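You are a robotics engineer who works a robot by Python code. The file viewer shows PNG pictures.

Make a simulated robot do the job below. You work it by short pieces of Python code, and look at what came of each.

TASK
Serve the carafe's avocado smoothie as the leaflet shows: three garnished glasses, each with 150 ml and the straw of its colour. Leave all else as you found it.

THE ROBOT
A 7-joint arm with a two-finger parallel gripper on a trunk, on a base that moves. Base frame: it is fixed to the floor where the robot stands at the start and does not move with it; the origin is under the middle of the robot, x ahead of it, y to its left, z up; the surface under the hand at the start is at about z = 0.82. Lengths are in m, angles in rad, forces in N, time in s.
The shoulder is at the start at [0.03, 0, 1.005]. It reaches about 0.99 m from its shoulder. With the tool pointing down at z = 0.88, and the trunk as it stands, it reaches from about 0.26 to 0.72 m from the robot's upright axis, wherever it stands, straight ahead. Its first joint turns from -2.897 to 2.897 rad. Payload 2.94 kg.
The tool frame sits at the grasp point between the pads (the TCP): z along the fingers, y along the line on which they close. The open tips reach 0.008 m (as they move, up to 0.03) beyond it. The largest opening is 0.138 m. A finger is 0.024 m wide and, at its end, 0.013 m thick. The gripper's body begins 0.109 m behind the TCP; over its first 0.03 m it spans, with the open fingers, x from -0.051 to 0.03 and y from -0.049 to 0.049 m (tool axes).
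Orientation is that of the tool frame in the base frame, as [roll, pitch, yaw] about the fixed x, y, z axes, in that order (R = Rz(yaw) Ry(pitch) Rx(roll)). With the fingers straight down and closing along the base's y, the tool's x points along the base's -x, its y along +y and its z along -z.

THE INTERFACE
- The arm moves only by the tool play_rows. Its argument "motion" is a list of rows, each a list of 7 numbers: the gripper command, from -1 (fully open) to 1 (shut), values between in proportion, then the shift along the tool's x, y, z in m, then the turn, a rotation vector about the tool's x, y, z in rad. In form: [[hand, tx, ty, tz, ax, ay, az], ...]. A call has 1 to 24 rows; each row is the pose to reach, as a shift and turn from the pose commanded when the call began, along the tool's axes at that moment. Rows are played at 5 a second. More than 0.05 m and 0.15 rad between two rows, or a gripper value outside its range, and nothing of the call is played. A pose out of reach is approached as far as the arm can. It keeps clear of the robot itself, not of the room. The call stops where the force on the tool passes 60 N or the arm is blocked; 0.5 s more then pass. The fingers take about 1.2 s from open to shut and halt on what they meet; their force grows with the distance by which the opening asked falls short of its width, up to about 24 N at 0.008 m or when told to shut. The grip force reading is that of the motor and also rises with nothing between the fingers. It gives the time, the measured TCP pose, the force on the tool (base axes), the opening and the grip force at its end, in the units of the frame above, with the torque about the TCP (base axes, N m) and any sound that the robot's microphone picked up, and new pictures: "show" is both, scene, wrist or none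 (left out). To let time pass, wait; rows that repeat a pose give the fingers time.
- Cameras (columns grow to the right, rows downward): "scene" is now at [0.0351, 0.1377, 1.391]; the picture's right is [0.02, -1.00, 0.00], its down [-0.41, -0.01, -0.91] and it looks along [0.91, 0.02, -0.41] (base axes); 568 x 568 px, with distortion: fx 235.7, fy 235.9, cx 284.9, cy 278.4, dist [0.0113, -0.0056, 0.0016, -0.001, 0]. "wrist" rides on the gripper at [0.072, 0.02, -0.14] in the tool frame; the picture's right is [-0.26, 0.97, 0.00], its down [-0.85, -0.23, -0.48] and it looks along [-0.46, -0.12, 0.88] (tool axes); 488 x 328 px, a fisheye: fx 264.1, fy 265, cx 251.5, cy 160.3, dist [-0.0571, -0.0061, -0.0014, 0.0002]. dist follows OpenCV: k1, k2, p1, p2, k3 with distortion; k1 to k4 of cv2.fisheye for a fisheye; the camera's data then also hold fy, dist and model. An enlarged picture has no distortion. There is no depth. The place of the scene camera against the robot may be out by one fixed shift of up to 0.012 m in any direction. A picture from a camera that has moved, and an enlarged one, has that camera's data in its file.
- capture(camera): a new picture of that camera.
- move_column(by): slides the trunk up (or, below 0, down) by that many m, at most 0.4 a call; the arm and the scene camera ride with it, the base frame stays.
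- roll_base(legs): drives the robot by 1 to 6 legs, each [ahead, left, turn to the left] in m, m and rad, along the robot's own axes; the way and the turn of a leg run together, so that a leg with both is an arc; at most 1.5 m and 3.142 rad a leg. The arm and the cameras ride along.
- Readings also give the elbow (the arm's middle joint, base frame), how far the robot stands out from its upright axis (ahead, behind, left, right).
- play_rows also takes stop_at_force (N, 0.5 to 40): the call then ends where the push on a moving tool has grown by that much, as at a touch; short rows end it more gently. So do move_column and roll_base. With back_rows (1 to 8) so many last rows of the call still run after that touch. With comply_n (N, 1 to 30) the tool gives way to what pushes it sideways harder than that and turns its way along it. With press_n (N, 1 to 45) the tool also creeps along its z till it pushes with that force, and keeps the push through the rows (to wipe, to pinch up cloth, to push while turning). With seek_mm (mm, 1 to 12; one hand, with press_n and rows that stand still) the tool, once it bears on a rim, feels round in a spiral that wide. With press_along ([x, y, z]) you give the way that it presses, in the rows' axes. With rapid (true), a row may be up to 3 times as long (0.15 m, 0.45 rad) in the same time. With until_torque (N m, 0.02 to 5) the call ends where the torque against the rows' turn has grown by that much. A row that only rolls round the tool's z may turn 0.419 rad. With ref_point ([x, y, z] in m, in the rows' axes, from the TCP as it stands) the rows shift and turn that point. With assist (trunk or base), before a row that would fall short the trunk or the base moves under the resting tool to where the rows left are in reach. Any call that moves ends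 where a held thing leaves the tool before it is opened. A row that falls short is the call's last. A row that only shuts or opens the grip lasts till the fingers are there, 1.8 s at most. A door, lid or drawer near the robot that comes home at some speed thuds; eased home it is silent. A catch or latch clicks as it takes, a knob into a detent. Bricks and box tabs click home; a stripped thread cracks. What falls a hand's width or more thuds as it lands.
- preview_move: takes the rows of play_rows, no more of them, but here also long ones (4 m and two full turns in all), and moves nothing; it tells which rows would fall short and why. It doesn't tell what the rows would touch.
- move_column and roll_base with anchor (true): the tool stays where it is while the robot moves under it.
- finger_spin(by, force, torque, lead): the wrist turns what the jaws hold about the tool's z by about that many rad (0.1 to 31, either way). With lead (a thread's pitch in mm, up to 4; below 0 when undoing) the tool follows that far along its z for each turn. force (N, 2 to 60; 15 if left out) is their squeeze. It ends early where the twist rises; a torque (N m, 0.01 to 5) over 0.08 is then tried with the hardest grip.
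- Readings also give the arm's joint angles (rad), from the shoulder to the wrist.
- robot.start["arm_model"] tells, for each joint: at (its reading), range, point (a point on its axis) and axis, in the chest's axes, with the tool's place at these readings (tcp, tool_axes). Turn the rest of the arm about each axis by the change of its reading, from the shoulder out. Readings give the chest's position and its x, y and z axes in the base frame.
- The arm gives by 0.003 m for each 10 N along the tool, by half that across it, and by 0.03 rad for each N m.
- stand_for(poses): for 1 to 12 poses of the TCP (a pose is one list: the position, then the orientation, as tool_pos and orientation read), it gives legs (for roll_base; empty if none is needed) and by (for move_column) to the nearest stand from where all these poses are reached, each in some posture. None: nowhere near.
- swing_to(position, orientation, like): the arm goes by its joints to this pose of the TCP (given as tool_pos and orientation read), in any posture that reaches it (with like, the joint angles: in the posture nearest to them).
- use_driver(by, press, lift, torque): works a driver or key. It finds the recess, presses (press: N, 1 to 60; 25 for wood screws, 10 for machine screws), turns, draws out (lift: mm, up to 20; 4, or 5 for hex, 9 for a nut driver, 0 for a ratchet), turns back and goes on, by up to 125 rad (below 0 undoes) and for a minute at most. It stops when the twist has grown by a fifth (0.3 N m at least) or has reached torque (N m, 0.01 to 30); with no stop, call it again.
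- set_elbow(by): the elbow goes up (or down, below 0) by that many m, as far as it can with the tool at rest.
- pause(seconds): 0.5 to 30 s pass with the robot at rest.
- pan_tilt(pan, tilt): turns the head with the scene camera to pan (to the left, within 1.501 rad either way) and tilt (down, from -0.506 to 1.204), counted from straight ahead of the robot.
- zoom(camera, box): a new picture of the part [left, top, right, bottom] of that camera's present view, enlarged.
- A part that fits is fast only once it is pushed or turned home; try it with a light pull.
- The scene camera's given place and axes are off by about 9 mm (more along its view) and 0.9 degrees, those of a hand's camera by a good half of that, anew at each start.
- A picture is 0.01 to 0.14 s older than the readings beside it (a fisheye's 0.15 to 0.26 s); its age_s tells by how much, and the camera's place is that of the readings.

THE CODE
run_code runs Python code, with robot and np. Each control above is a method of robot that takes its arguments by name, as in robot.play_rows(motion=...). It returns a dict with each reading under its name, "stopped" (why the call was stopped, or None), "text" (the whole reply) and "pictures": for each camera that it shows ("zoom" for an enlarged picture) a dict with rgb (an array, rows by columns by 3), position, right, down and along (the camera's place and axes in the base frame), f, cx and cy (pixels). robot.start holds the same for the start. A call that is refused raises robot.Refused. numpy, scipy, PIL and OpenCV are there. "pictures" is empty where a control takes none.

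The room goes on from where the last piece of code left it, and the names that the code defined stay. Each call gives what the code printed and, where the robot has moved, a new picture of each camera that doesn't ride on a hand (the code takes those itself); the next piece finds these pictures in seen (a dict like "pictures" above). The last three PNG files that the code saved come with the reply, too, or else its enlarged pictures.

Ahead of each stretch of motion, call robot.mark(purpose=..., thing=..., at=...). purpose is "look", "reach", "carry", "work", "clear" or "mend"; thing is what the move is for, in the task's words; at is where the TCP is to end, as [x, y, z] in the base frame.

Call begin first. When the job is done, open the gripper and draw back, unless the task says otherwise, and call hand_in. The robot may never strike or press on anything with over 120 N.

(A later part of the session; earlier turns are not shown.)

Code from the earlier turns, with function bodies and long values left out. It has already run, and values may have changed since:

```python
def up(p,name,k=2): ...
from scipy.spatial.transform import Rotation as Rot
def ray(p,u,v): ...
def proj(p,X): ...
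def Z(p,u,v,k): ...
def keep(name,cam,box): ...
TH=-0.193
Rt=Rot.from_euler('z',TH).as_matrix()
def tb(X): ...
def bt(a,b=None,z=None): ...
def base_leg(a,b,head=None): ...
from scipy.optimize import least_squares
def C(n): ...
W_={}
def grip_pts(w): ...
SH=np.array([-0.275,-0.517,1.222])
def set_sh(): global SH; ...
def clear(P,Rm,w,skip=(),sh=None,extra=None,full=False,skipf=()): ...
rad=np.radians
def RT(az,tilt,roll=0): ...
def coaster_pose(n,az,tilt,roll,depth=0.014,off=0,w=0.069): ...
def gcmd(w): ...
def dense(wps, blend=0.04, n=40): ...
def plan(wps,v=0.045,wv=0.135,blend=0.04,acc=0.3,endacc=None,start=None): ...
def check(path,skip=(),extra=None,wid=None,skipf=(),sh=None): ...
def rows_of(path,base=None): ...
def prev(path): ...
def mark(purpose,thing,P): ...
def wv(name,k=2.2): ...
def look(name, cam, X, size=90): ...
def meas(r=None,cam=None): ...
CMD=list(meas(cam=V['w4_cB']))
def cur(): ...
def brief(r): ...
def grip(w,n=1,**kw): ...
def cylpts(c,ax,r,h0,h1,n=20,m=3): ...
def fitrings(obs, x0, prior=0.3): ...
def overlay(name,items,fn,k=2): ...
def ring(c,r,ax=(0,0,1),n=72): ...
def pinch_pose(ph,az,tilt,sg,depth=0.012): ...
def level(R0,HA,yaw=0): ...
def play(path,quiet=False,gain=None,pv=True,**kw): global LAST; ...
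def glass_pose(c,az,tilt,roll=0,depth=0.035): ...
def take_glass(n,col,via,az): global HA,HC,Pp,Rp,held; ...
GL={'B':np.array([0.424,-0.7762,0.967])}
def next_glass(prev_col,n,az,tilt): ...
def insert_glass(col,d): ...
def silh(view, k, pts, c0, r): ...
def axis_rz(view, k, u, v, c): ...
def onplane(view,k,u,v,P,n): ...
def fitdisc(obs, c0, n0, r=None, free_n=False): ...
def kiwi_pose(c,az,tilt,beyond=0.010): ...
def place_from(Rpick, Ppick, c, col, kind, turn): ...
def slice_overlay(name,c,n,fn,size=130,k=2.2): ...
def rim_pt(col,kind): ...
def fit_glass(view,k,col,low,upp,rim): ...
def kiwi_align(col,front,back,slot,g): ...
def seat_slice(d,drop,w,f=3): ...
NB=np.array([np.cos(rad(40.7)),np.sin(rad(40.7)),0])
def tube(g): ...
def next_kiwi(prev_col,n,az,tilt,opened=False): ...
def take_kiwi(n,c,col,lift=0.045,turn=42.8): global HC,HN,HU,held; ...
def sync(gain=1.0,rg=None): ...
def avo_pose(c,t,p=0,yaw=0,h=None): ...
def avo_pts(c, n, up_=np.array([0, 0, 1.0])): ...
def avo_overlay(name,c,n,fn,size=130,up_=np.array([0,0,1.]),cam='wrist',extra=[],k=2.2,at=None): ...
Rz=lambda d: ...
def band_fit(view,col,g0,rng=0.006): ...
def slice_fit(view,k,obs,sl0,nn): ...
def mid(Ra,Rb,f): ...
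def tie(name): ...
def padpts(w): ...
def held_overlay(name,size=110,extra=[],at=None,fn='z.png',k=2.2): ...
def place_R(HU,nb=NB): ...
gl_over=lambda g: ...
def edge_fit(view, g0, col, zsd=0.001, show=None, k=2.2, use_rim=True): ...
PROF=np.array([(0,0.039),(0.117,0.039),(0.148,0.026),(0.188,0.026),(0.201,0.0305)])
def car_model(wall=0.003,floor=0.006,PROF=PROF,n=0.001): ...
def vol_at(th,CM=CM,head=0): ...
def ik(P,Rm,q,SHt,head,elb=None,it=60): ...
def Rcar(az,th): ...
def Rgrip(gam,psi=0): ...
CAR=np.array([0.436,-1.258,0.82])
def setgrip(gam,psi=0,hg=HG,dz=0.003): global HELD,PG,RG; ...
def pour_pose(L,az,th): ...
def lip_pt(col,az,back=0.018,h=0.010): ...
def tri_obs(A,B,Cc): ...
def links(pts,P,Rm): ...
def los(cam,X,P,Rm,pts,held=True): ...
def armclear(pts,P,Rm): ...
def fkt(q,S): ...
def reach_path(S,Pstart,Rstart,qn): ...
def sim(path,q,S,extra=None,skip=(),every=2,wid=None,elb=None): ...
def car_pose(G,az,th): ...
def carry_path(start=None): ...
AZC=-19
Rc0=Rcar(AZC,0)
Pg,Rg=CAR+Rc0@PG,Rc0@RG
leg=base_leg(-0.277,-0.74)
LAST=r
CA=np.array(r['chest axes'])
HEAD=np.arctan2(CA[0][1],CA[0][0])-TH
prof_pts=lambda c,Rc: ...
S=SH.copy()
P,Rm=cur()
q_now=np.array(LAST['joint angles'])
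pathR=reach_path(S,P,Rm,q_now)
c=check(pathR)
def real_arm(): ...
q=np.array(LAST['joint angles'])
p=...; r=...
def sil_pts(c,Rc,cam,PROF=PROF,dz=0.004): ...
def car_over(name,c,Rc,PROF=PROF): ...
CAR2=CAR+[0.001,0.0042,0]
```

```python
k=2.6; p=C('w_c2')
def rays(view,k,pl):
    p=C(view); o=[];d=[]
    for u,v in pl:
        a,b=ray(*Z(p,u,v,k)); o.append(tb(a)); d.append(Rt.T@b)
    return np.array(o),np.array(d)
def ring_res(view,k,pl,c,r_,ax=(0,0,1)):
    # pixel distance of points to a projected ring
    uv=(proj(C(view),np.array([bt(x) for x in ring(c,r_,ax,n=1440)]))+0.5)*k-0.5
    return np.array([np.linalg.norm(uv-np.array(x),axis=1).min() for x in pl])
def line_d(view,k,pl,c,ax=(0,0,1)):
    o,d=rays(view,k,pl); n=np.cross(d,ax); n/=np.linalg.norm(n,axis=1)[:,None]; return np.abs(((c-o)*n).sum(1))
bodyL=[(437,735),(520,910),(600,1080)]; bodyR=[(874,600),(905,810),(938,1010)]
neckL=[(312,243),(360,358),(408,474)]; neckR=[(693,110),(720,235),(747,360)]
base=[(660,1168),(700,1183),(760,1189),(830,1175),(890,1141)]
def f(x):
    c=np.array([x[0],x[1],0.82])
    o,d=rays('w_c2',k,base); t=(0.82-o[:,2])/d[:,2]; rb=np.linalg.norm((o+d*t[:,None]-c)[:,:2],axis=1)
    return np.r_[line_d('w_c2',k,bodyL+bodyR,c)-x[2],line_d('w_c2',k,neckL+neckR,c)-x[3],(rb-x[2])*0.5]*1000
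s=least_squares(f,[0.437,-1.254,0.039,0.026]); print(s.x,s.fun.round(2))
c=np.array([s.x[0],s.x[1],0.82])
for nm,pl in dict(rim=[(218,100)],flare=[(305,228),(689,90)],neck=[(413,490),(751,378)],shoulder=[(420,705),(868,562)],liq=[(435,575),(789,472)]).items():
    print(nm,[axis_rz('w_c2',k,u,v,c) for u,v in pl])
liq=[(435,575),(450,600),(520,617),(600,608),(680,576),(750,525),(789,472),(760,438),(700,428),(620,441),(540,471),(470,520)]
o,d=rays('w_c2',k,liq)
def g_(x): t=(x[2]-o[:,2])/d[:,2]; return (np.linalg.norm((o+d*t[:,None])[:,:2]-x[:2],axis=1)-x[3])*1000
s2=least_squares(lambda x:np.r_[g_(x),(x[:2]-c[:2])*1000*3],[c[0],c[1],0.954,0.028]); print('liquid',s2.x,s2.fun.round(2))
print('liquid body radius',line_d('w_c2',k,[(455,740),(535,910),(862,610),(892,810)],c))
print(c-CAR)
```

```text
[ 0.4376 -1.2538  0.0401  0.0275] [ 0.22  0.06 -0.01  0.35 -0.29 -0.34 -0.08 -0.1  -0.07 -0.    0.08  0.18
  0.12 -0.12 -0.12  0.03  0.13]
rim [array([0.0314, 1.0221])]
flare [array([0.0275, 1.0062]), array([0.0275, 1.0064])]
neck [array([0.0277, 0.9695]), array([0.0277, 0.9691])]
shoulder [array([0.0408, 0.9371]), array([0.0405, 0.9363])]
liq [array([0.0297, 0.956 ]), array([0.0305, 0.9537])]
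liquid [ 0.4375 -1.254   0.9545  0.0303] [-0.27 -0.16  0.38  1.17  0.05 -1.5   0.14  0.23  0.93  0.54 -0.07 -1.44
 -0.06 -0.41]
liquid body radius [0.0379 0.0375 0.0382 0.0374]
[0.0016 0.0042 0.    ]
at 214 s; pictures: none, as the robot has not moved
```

```python
PROF=np.array([(0,0.0402),(0.1165,0.0402),(0.149,0.0275),(0.186,0.0275),(0.2015,0.0315)])
CM=car_model(0.0025,0.005,PROF); zs,xs,Wd,_=CM; V0=Wd[zs<0.1345].sum()*1e6; print('V0',V0)
THS=np.arange(40,100.1,0.5); VOL=np.array([vol_at(t,CM)[0] for t in THS])
th_of=lambda v:float(np.interp(-v,-VOL,THS))
print([round(th_of(V0-150*i),1) for i in range(4)])
CP=np.array([[r_*np.cos(t),r_*np.sin(t),z] for z in np.r_[np.arange(0,0.2015,0.005),0.2015] for r_ in [np.interp(z,PROF[:,0],PROF[:,1])] for t in np.linspace(0,2*np.pi,36,endpoint=False)])
LIP=np.array([0.0315,0,0.2015]); CAR=np.array([0.4376,-1.2538,0.82]); CAR_HOME=CAR.copy(); HG=0.079
setgrip(16,7,hg=HG,dz=0.009); Pg,Rg=CAR+Rc0@PG,Rc0@RG
P0,R0=cur()
path=plan([(Pg-0.06*Rg[:,2],Rg,0.108),(Pg,Rg,0.100)],blend=0.03,v=0.03,acc=0.2,endacc=0.12); check(path,skip=('car',))
r=play(path,gain=0.5); print(real_arm())
p=wv('w_c3'); tie('w_c3'); overlay('w_c3',car_over('w_c3',CAR,np.eye(3),PROF)+[(padpts(LAST['width']),(255,255,0))],'w.png',2.4)
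look('s_c3','scene',CAR+[0,0,0.1],80); overlay('s_c3',car_over('s_c3',CAR,np.eye(3),PROF)+[(padpts(LAST['width']),(255,255,0))],'s.png',2.2)
```

```text
V0 562.6234156922606
[62.3, 72.5, 79.3, 87.0]
9 rows; reach 0.6532 clear [(0.0204, 'brown', 'body', 8), (0.0409, 'brown', 'finger', 7), (0.0566, 'brown', 'arm', 8)]
t 216.6 tcp [ 0.4282 -1.2533  0.9013] w 0.1004 gf 0.0 F [-0.2, -0.8, -0.7] T [-0.06, 0.0, 0.03] stopped None q [1.045, 1.346, 0.005, 1.018, 2.135, 0.733, 0.658] elbow [-0.007 -1.     1.2  ] sh z 1.1541
   err [-0.001  -0.0013 -0.0002] [-0.0027  0.0003  0.0008]
(0.04, 'brown')
tie [0.0011 0.0003 0.0003] [-0.0009 -0.0015  0.0004]
at 217 s; pictures: scene, w.png, s.png
```

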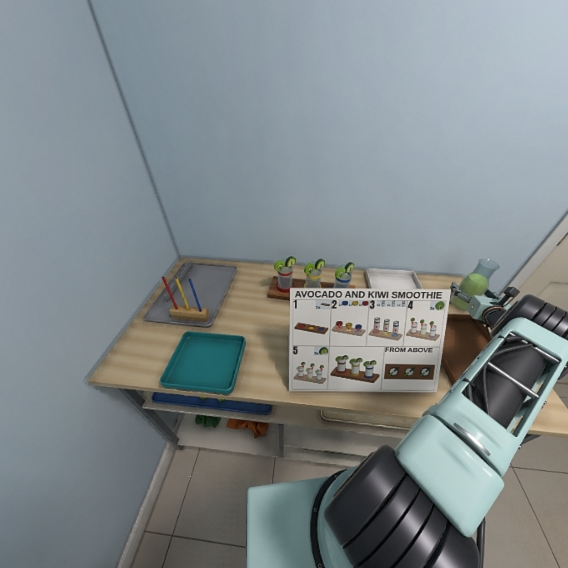

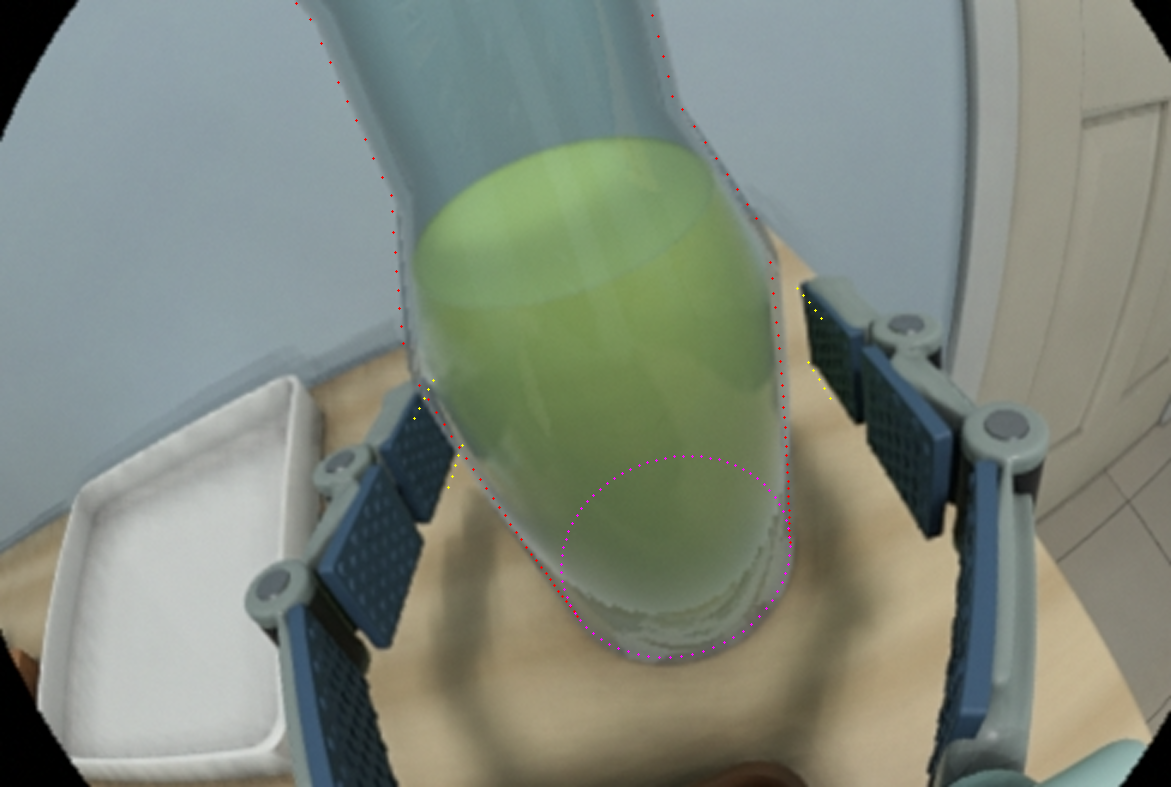

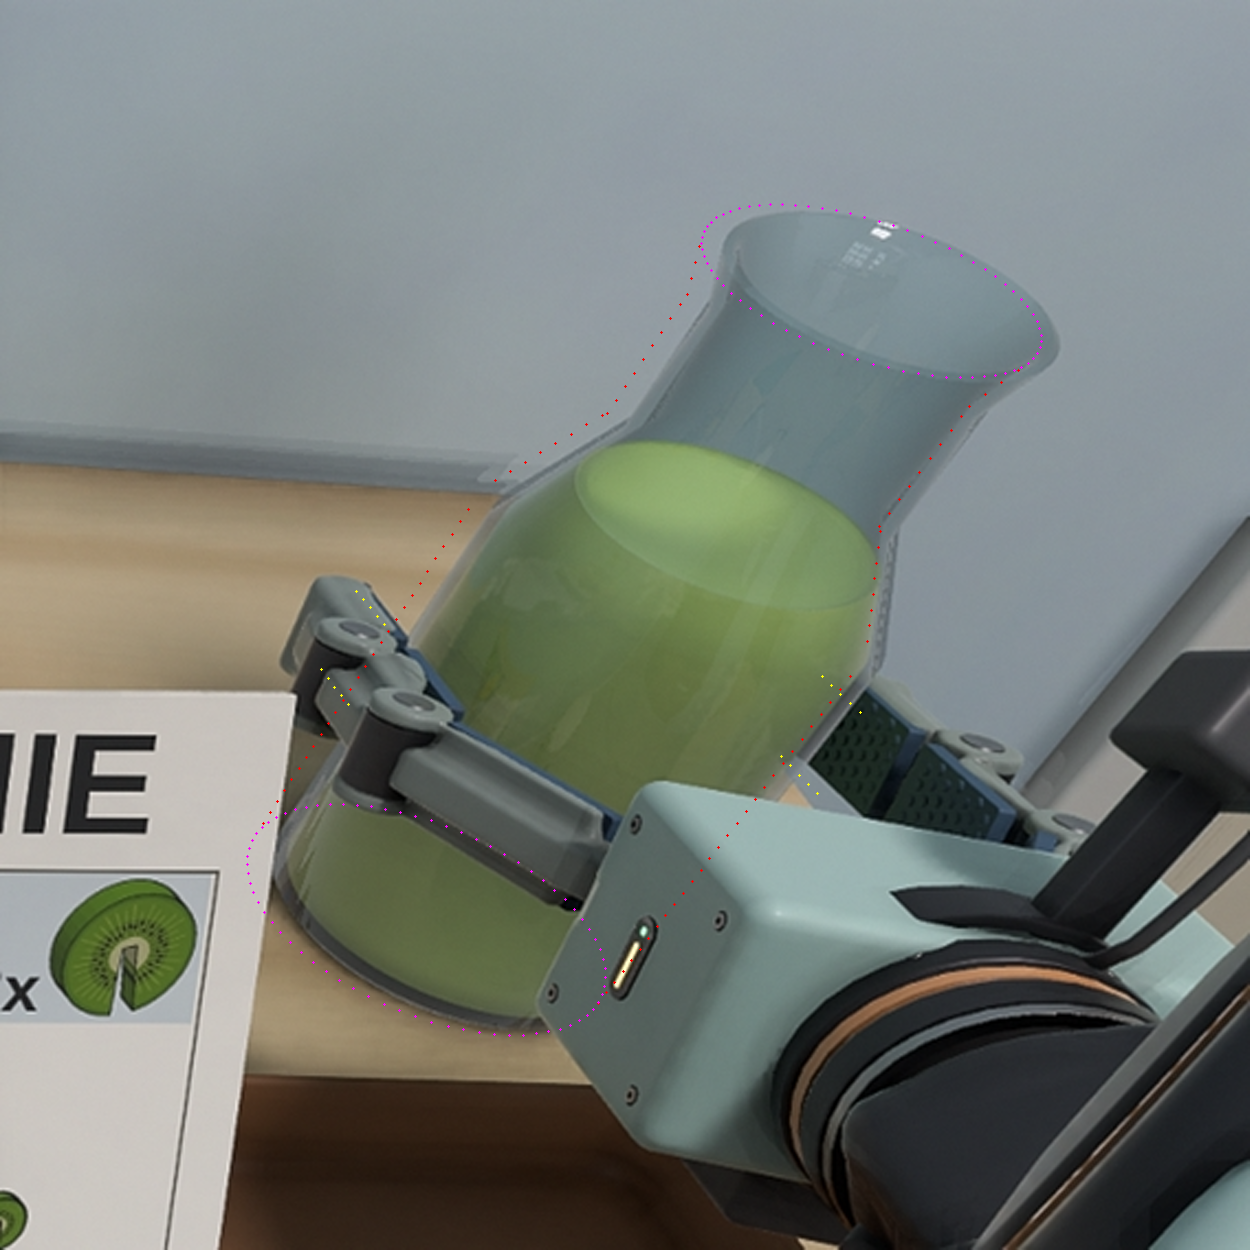

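```python
P0,R0=cur(); print(gcmd(0.0),gcmd(0.06))
r=play([(P0,R0,0.082),(P0,R0,0.06),(P0,R0,0.06)],gain=0)
print(r['text'])
F_EMPTY=None
keep('w_c4','wrist',[110,0,390,280]); tie('w_c4'); overlay('w_c4',car_over('w_c4',CAR,np.eye(3),PROF)+[(padpts(LAST['width']),(255,255,0))],'w.png',2.6)
```

```text
1.0 0.1304347826086958
t 218.0 tcp [ 0.4282 -1.2533  0.9014] w 0.0783 gf 23.4 F [-0.5, 0.2, 0.7] T [0.08, 0.04, 0.08] stopped None q [1.045, 1.346, 0.005, 1.018, 2.135, 0.733, 0.658] elbow [-0.007 -1.     1.2  ] sh z 1.1541
  | mean force: [0.08, 0.26, 0.17]
   err [-0.0003 -0.0006  0.    ] [-0.0018  0.0002  0.0008]
clock: 218.0
tool_pos: [0.7651, -0.7572, 0.9019]
orientation: [3.134, -1.292, -0.394]
contact_force: [-0.5, 0.2, 0.7]
mean force: [0.08, 0.26, 0.17]
wrist_torque: [0.08, 0.04, 0.08]
width: 0.0783
gripper_force: 23.4
joint angles: [1.045, 1.346, 0.005, 1.018, 2.135, 0.733, 0.658]
elbow: [0.3861, -0.425, 1.2002]
joints allow a turn about the tool's z of: [2.443, -4.189]
trunk travel left (down, up): [-0.374, 0.079]
robot x, y, heading: [0.1672, -0.1168, 0.014]
stands out: [0.634, 0.283, 0.283, 0.707]
chest position: [0.1716, -0.1153, 1.1541]
chest axes: [[0.9999, 0.0102, 0.0], [-0.0102, 0.9999, 0.0], [0.0, 0.0, 1.0]]
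head pan, tilt: [-0.098, 0.698]
tie [0.0011 0.0003 0.0001] [-0.0007 -0.0013  0.0003]
at 218 s; pictures: scene, w.png
```

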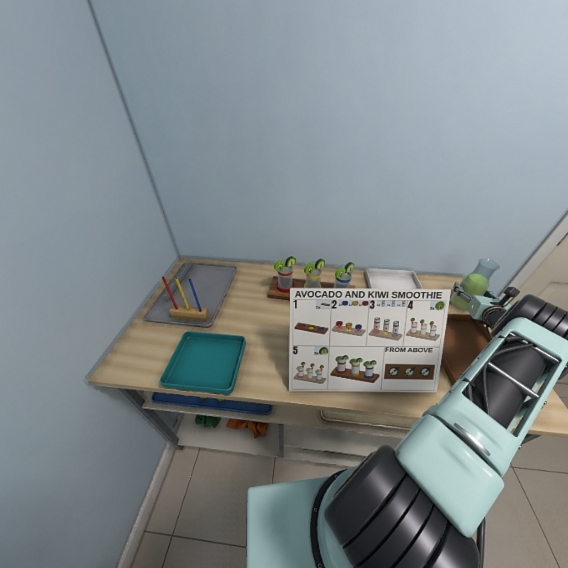

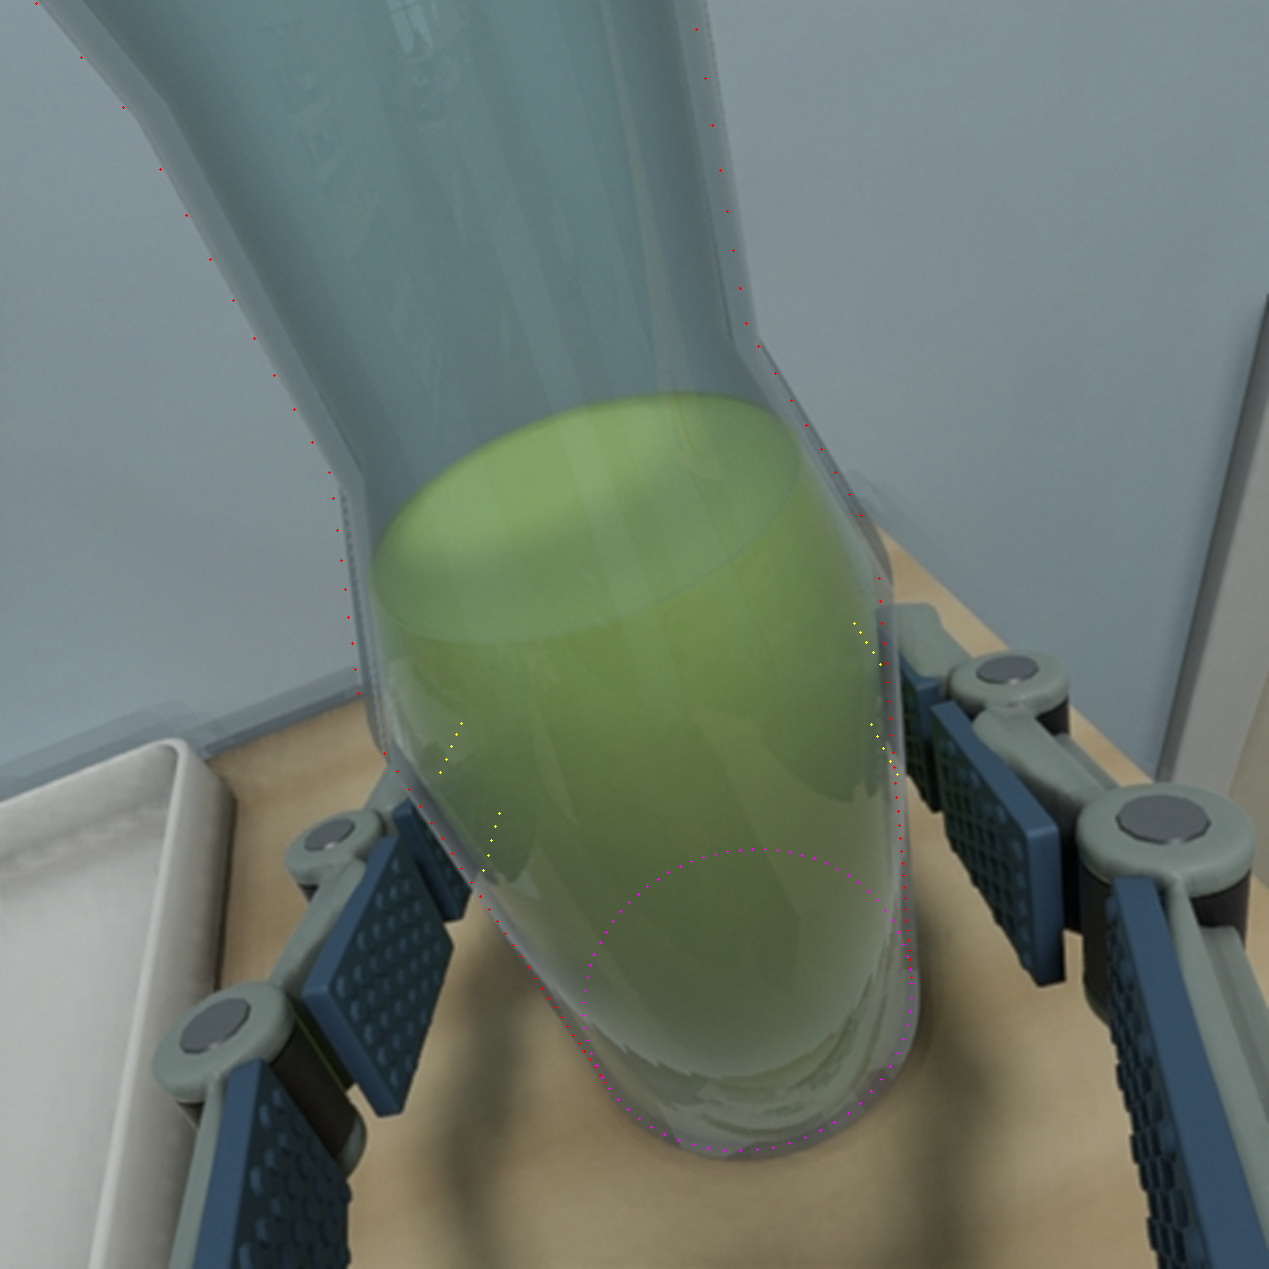

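```python
def fit_car(view,k,body,neck,corners,base=[],c0=None,Rc=None,rot=True,sd=0.004,rsd=0.03):
    # corners: (u,v,profile index)
    def f(x):
        Rn=Rot.from_rotvec(x[3:]).as_matrix()@Rc; c=c0+Rc@[0,0,HG]+x[:3]-Rn@[0,0,HG]; ax=Rn[:,2]; o=[]
        if body: o+=list((line_d(view,k,body,c,ax)-PROF[0,1])/0.0003)
        if neck: o+=list((line_d(view,k,neck,c,ax)-PROF[2,1])/0.0003)
        for u,v,i in corners:
            oo,d=rays(view,k,[(u,v)]); oo,d=oo[0],d[0]; cc=c+ax*PROF[i,0]; t=((cc-oo)@ax)/(d@ax); X=oo+d*t
            o.append(ring_res(view,k,[(u,v)],cc,PROF[i,1],ax)[0]/4)
        if base: o+=list(ring_res(view,k,base,c,PROF[0,1],ax)/3)
        return np.r_[o,x[:3]/sd,x[3:]/(rsd if rot else 1e-4)]
    s=least_squares(f,np.zeros(6),x_scale=[1e-3]*3+[1e-2]*3,diff_step=None); x=s.x
    print('shift',x[:3].round(4),'turn deg',np.degrees(x[3:]).round(2),'res',s.fun[:-6].round(1))
    Rn=Rot.from_rotvec(x[3:]).as_matrix()@Rc; return c0+Rc@[0,0,HG]+x[:3]-Rn@[0,0,HG],Rn
c1,_=fit_car('w_c4',2.6,[(400,780),(480,895),(590,1055),(894,620),(905,800),(918,960)],[(150,138),(240,300),(335,476),(711,10),(735,175),(757,325)],[(138,117,3),(341,487,2),(759,336,2),(381,752,1),(891,573,1)],[(660,1138),(740,1159),(820,1146),(880,1095)],CAR,np.eye(3),rot=False)
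P0,R0=cur(); GRASP=(P0.copy(),R0.copy())
RG=Rc0.T@R0; PG=Rc0.T@(P0-c1); HELD=(CP-PG)@RG; print(PG,RG)
def car_now():
    P,Rm=cur(); Rc=Rm@RG.T; return P-Rc@PG,Rc
WG=0.055
mark('carry','carafe to the blue glass',pour_pose(lip_pt('B',45),45,60)[0])
path=plan([(P0+[0,0,0.06],R0,WG)],v=0.02,acc=0.15,start=(P0,R0,WG))
r=play(path,gain=0)
keep('w_c5','wrist',[110,0,390,280]); tie('w_c5'); overlay('w_c5',car_over('w_c5',*car_now(),PROF),'w.png',2.6)
```

```text
shift [-0.0022 -0.0008 -0.    ] turn deg [ 0. -0. -0.] res [ 1.4  0.2 -1.5  0.1 -0.8  0.4 -0.5 -0.7 -0.2  0.7  0.  -0.6  0.1  0.1
  0.3  0.9  0.2  0.5  0.1  1.   0.9]
[-0.0071 -0.0004  0.0814] [[ 0.2734  0.1219  0.9541]
 [ 0.0342 -0.9925  0.117 ]
 [ 0.9613  0.0006 -0.2755]]
t 220.3 tcp [ 0.4285 -1.2539  0.9602] w 0.0783 gf 24.0 F [0.3, -0.9, -6.4] T [0.01, 0.09, 0.02] stopped None q [1.035, 1.203, -0.016, 1.119, 2.103, 0.719, 0.723] elbow [-0.013 -0.988  1.25 ] sh z 1.1534
   err [-0.0001 -0.0012 -0.0012] [-0.0009  0.0031 -0.0014]
tie [0.0006 0.0005 0.0012] [ 0.0023 -0.0016 -0.0002]
at 220 s; pictures: scene, w.png
```

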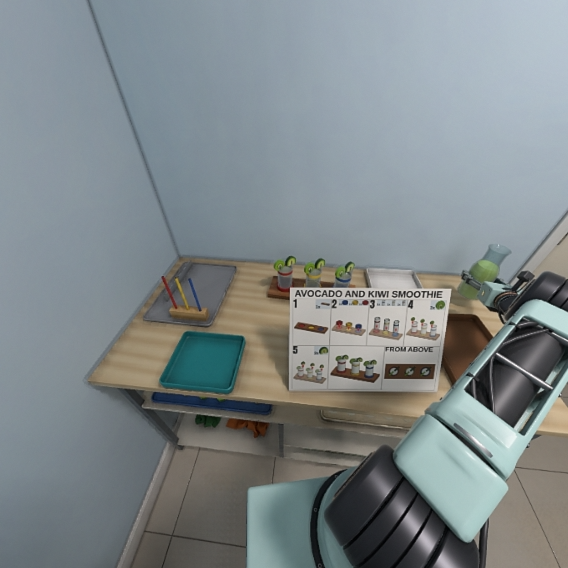

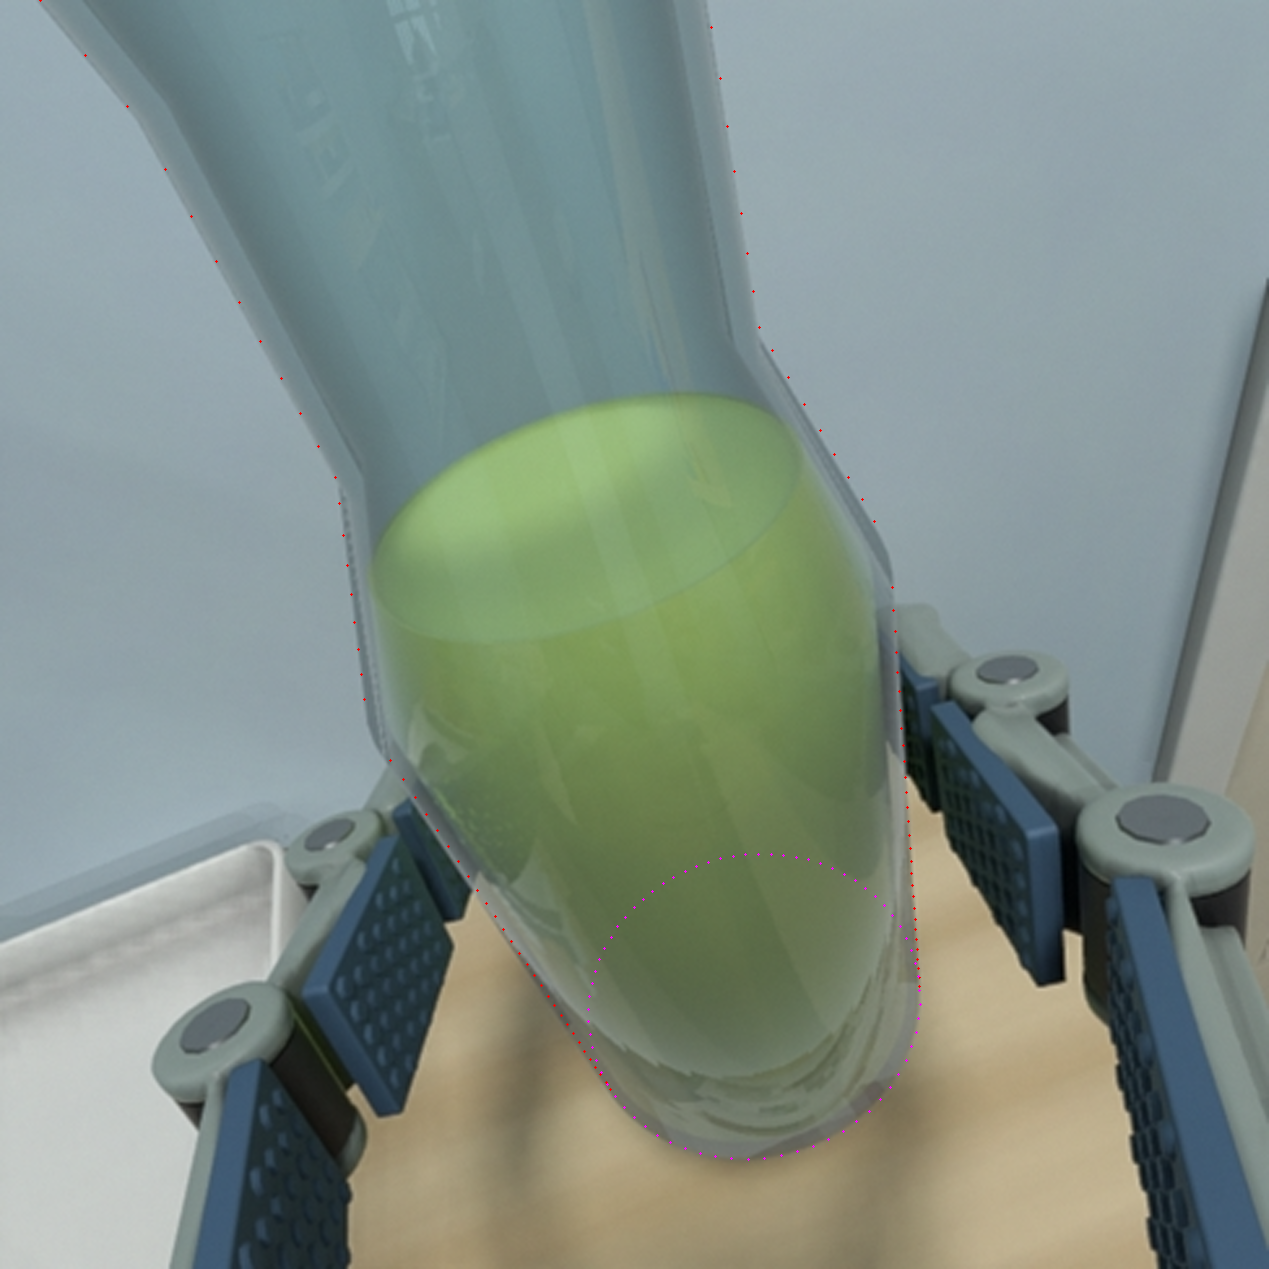

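```python
def car_pose(G,az,th):
    Rc=Rcar(az,th); return np.array(G,float)+Rc@(PG-[0,0,HG]),Rc@RG
W_.pop('car',None)
AZ={'B':45,'Y':29,'R':30}
LB=lip_pt('B',45)
wps=[car_pose([0.425,-1.20,1.02],-8,10)+(WG,),car_pose([0.395,-1.04,1.05],22,30)+(WG,),pour_pose(LB+[0,-0.025,0.10],42,43)+(WG,),pour_pose(LB+[0,0,0.06],45,46)+(WG,)]
path=plan(wps,v=0.024,wv=0.06,blend=0.06,acc=0.12,endacc=0.1)
c=check(path,extra=HELD,wid=0.078); sim(path,np.array(LAST['joint angles']),SH,every=4)
for th,h in ((46,0.06),(50,0.04),(54,0.022),(58,0.008),(62,0)):
    P,Rm=pour_pose(LB+[0,0,h],45,th); print(th,h,clear(P,Rm,0.078,extra=HELD,full=True))
prev(path[1::2])
```

```text
32 rows; reach 0.6378 clear [(0.0172, 'leaf', 'body', 27), (0.042, 'GB', 'held', 31), (0.0434, 'brown', 'held', 0), (0.0495, 'leaf', 'finger', 26), (0.0574, 'table', 'held', 0)]
0 [ 0.428 -1.251  0.963] [ 1.04  1.2  -0.01  1.12  2.09  0.72  0.73] 0.0 (0.102, 'leaf')
4 [ 0.425 -1.232  0.986] [ 1.04  1.12 -0.01  1.17  1.9   0.71  0.88] 0.0 (0.113, 'leaf')
8 [ 0.416 -1.186  1.024] [ 1.02  0.99 -0.03  1.19  1.52  0.76  1.18] 0.0 (0.133, 'leaf')
12 [ 0.406 -1.127  1.038] [ 0.99  0.91 -0.03  1.2   1.22  0.86  1.36] 0.0 (0.122, 'leaf')
16 [ 0.394 -1.066  1.049] [ 0.93  0.87 -0.02  1.17  0.97  1.    1.49] 0.0 (0.108, 'leaf')
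20 [ 0.37  -0.99   1.042] [ 0.85  0.79 -0.01  1.27  0.8   1.06  1.5 ] 0.0 (0.079, 'leaf')
24 [ 0.339 -0.911  1.022] [ 0.75  0.7  -0.    1.43  0.69  1.03  1.48] 0.0 (0.059, 'leaf')
28 [ 0.33  -0.874  0.993] [ 0.67  0.71 -0.    1.48  0.63  1.    1.48] 0.0 (0.049, 'leaf')
31 [ 0.331 -0.867  0.981] [ 0.66  0.73 -0.    1.48  0.61  0.99  1.48] 0.0 (0.047, 'leaf')
arm worst (0.047, 'leaf', 30) max dq [0.03 0.03 0.01 0.05 0.1  0.04 0.08]
46 0.06 ([(0.0174, 'leaf', 'body'), (0.042, 'GB', 'held'), (0.0524, 'leaf', 'finger'), (0.0539, 'KB', 'held'), (0.0544, 'AB', 'held'), (0.0567, 'gusR', 'held')], 0.5713)
50 0.04 ([(0.0196, 'leaf', 'body'), (0.0352, 'GB', 'held'), (0.0383, 'KB', 'held'), (0.04, 'AB', 'held'), (0.0494, 'gusR', 'held'), (0.0558, 'leaf', 'finger')], 0.5753)
54 0.022 ([(0.0233, 'leaf', 'body'), (0.0234, 'GB', 'held'), (0.0235, 'KB', 'held'), (0.0247, 'AB', 'held'), (0.0433, 'gusR', 'held'), (0.0495, 'table', 'held')], 0.5802)
58 0.008 ([(0.0136, 'GB', 'held'), (0.0154, 'AB', 'held'), (0.0157, 'KB', 'held'), (0.0287, 'leaf', 'body'), (0.0392, 'gusR', 'held'), (0.0468, 'table', 'held')], 0.5861)
62 0 ([(0.0072, 'GB', 'held'), (0.0128, 'AB', 'held'), (0.0137, 'KB', 'held'), (0.0352, 'leaf', 'body'), (0.0375, 'gusR', 'held'), (0.0507, 'table', 'held')], 0.5932)
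every row is in reach
at 220 s; pictures: scene
```

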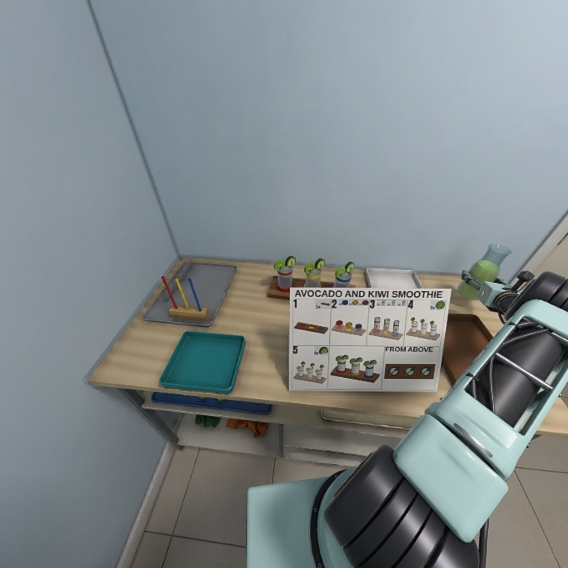

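```python
fB=np.array([np.cos(rad(45)),np.sin(rad(45)),0])
wps=[car_pose([0.425,-1.20,1.02],-8,10)+(WG,),car_pose([0.402,-1.04,1.05],22,30)+(WG,),pour_pose(LB+[0.014,-0.015,0.10],42,43)+(WG,),pour_pose(LB+0.012*fB+[0,0,0.055],45,47)+(WG,)]
path=plan(wps,v=0.024,wv=0.06,blend=0.06,acc=0.12,endacc=0.1)
c=check(path,extra=HELD,wid=0.078); assert c>0.02
r=play(path,gain=0); print(real_arm())
keep('w_c6','wrist',[110,0,390,280]); tie('w_c6'); overlay('w_c6',car_over('w_c6',*car_now(),PROF),'w.png',2.6)
look('s_p0','scene',GL['B']+[-0.03,-0.03,0.02],90); overlay('s_p0',car_over('s_p0',*car_now(),PROF)+gl_over(GL['B']),'s.png',2.3)
```

```text
33 rows; reach 0.6378 clear [(0.0267, 'leaf', 'body', 32), (0.0302, 'GB', 'held', 32), (0.0429, 'KB', 'held', 32), (0.0434, 'brown', 'held', 0), (0.0452, 'AB', 'held', 31)]
t 228.3 tcp [ 0.3399 -0.8591  0.9789] w 0.0783 gf 24.6 F [0.6, -0.6, -6.1] T [0.01, 0.0, -0.02] stopped None q [0.436, 0.764, -0.298, 1.449, 0.81, 1.072, 1.401] elbow [ 0.015 -0.804  1.391] sh z 1.1541
   err [0.0012 0.0004 0.0006] [ 0.0033  0.0008 -0.0027]
(0.056, 'leaf')
tie [-0.0006  0.0011  0.0002] [-0.0012  0.0043 -0.0021]
at 228 s; pictures: scene, w.png, s.png
```

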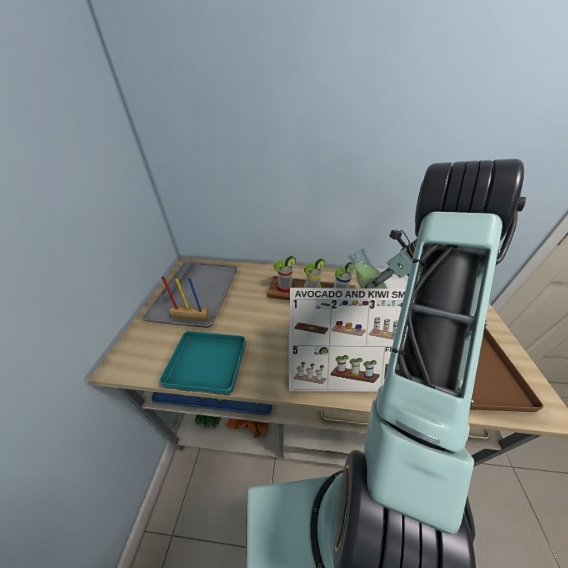

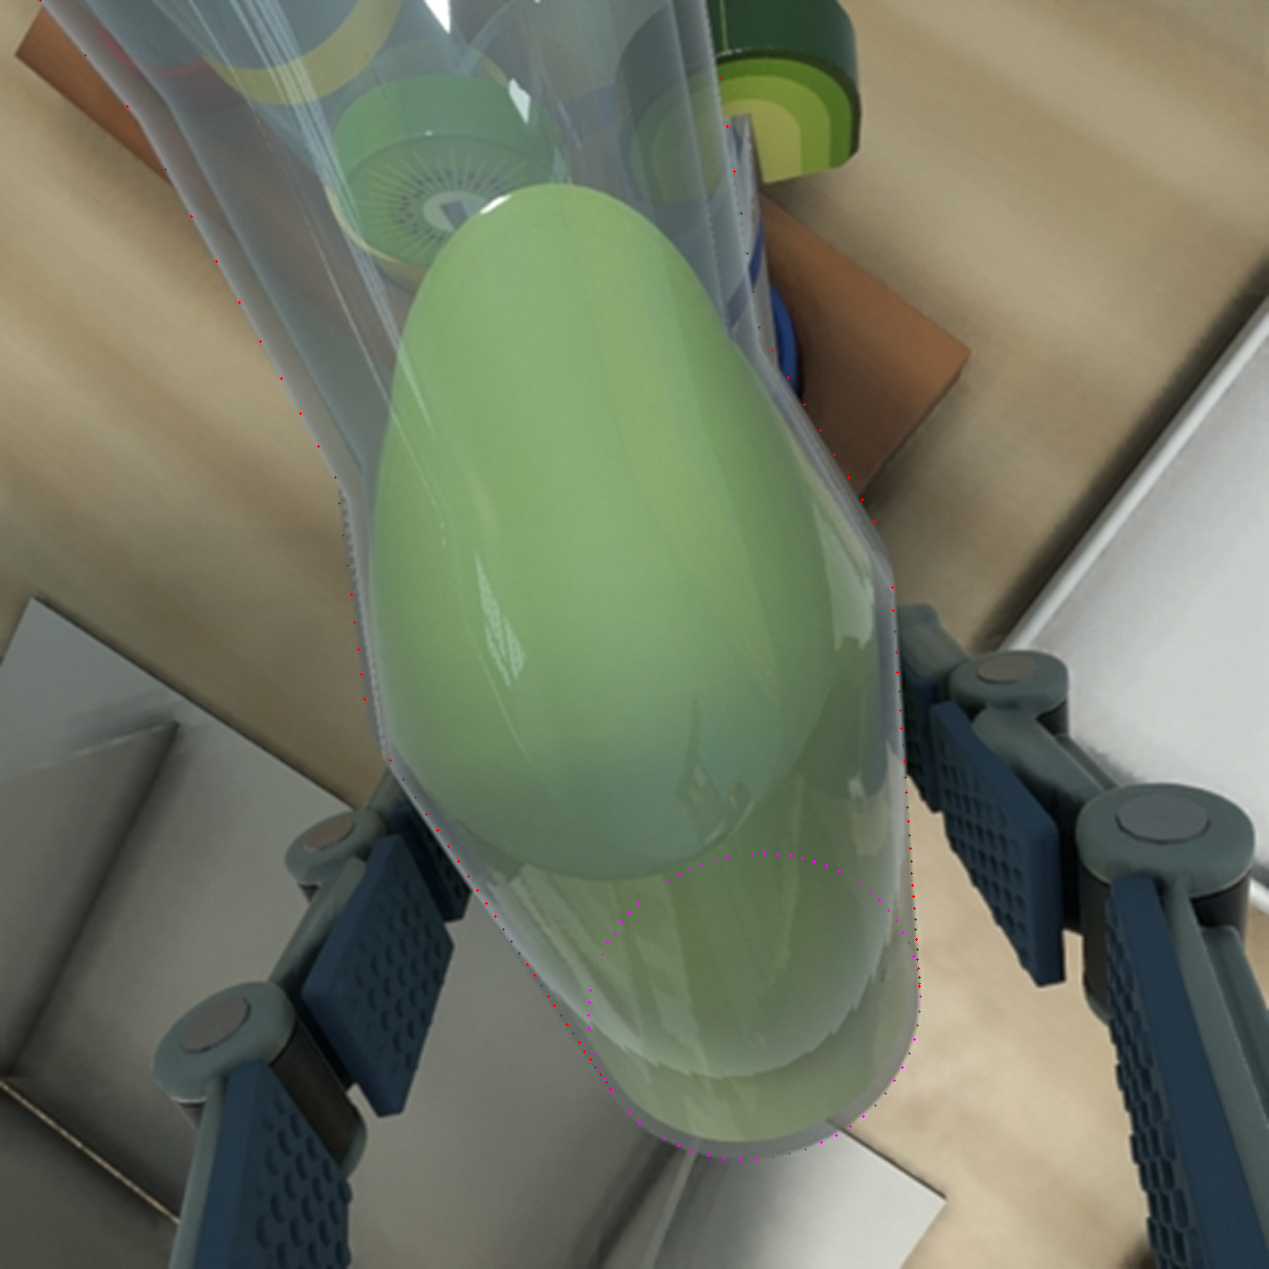

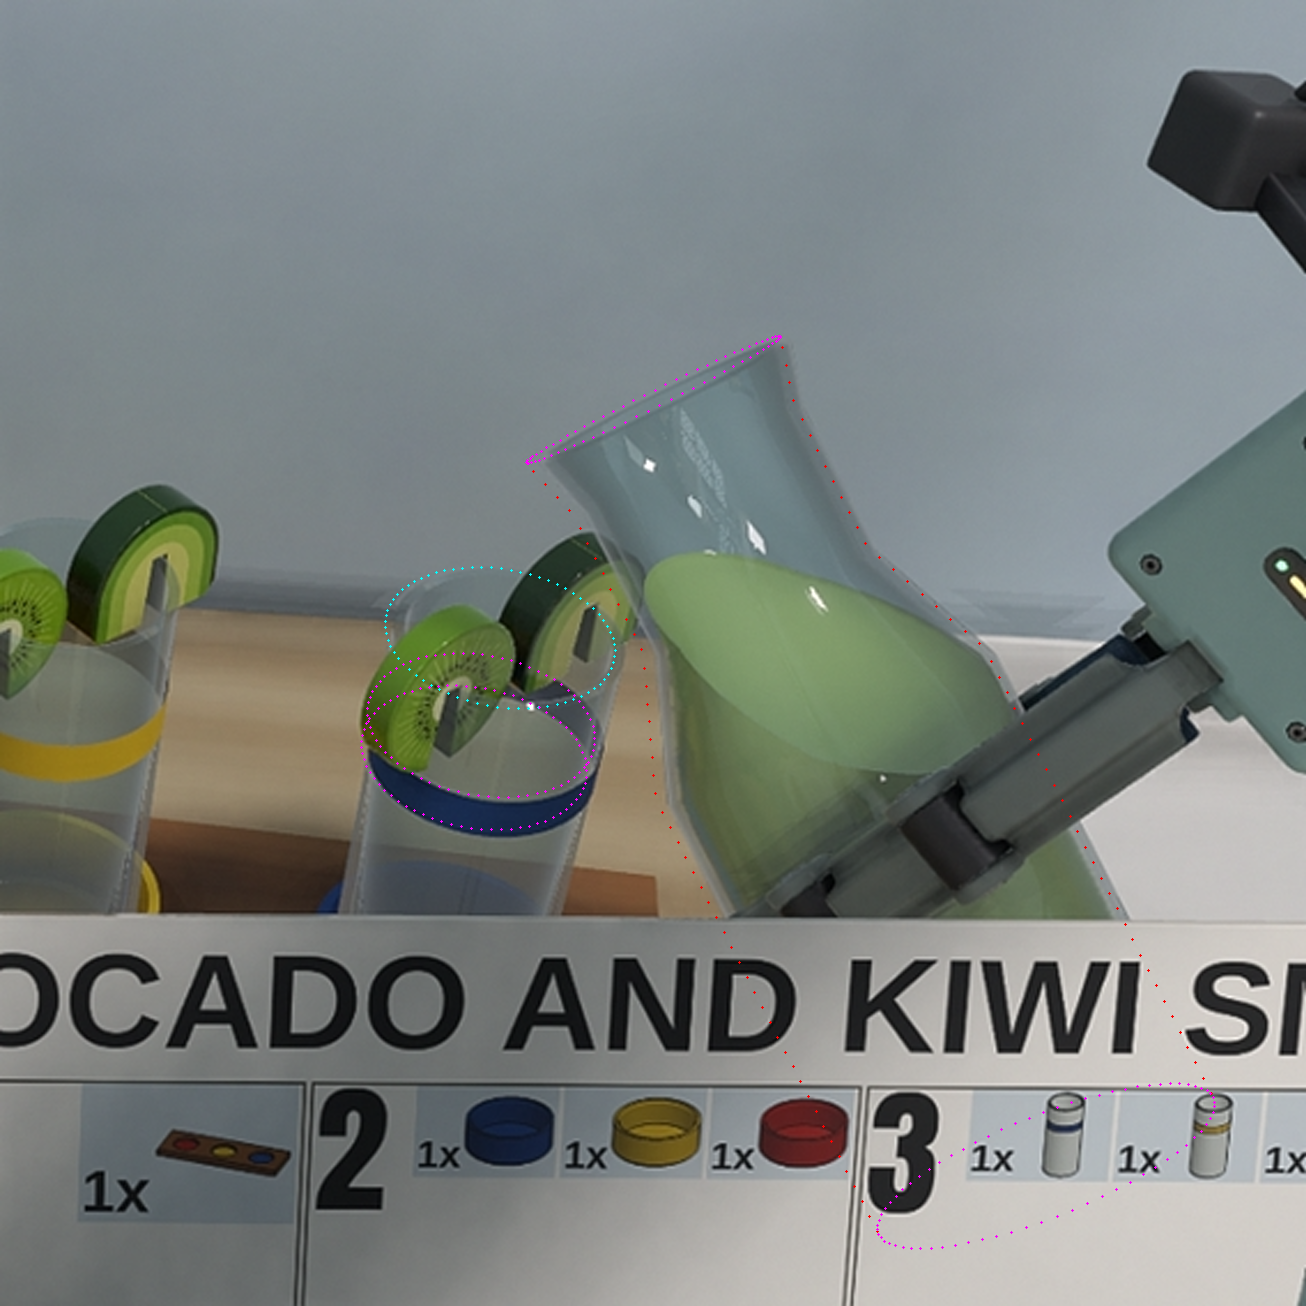

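```python
def slices_over(col,g=None):
    g=GL[col] if g is None else g; e=np.array([np.cos(rad(-49.3)),np.sin(rad(-49.3)),0])
    F,Bk=avo_pts(g+0.0274*e,NB); K=ring(g-0.0274*e-0.0055*NB+[0,0,-0.004],0.022,NB,n=36)
    return [(F,(255,0,0)),(K,(255,0,0))]
keep('w_c7','wrist',[190,0,330,100]); tie('w_c7'); overlay('w_c7',slices_over('B')+gl_over(GL['B'])+[(ring(GL['B']*[1,1,0]+[0,0,0.859],0.034),(255,255,0))],'w.png',2.6)
print(meas(),cur())
def liq_pts(c,Rc,zl):
    # outline of the free surface at height zl
    out=[]
    for t in np.linspace(0,2*np.pi,72,endpoint=False):
        z=np.linspace(0.005,0.2015,400); ri=np.interp(z,PROF[:,0],PROF[:,1])-0.0025
        X=c+np.c_[ri*np.cos(t),ri*np.sin(t),z]@Rc.T; i=np.argmin(np.abs(X[:,2]-zl))
        if abs(X[i,2]-zl)<0.001: out.append(X[i])
    return np.array(out)
def level_for(c,Rc,vol):
    th=np.arccos(Rc[2,2]); Hh=zs[:,None]*np.cos(th)-xs[None]*np.sin(th); o=np.argsort(Hh.ravel()); cs=np.cumsum(Wd.ravel()[o])*1e6
    return c[2]+np.interp(vol,cs,Hh.ravel()[o])
c,Rc=car_now(); zl=level_for(c,Rc,V0); print(zl)
overlay('w_c6',[(liq_pts(c,Rc,zl),(255,0,0))],'w2.png',2.6)
```

```text
tie [-0.0006  0.0011  0.0002] [-0.0012  0.0043 -0.0021]
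(array([ 0.3399, -0.8591,  0.9789]), array([[ 0.607 ,  0.7591,  0.2352],
       [ 0.65  , -0.6445,  0.4027],
       [ 0.4573, -0.0915, -0.8846]])) (array([ 0.3387, -0.8595,  0.9783]), array([[ 0.6048,  0.7609,  0.2349],
       [ 0.6531, -0.6427,  0.4004],
       [ 0.4556, -0.0887, -0.8857]]))
1.0129115099897978
at 228 s; pictures: w.png, w2.png
```

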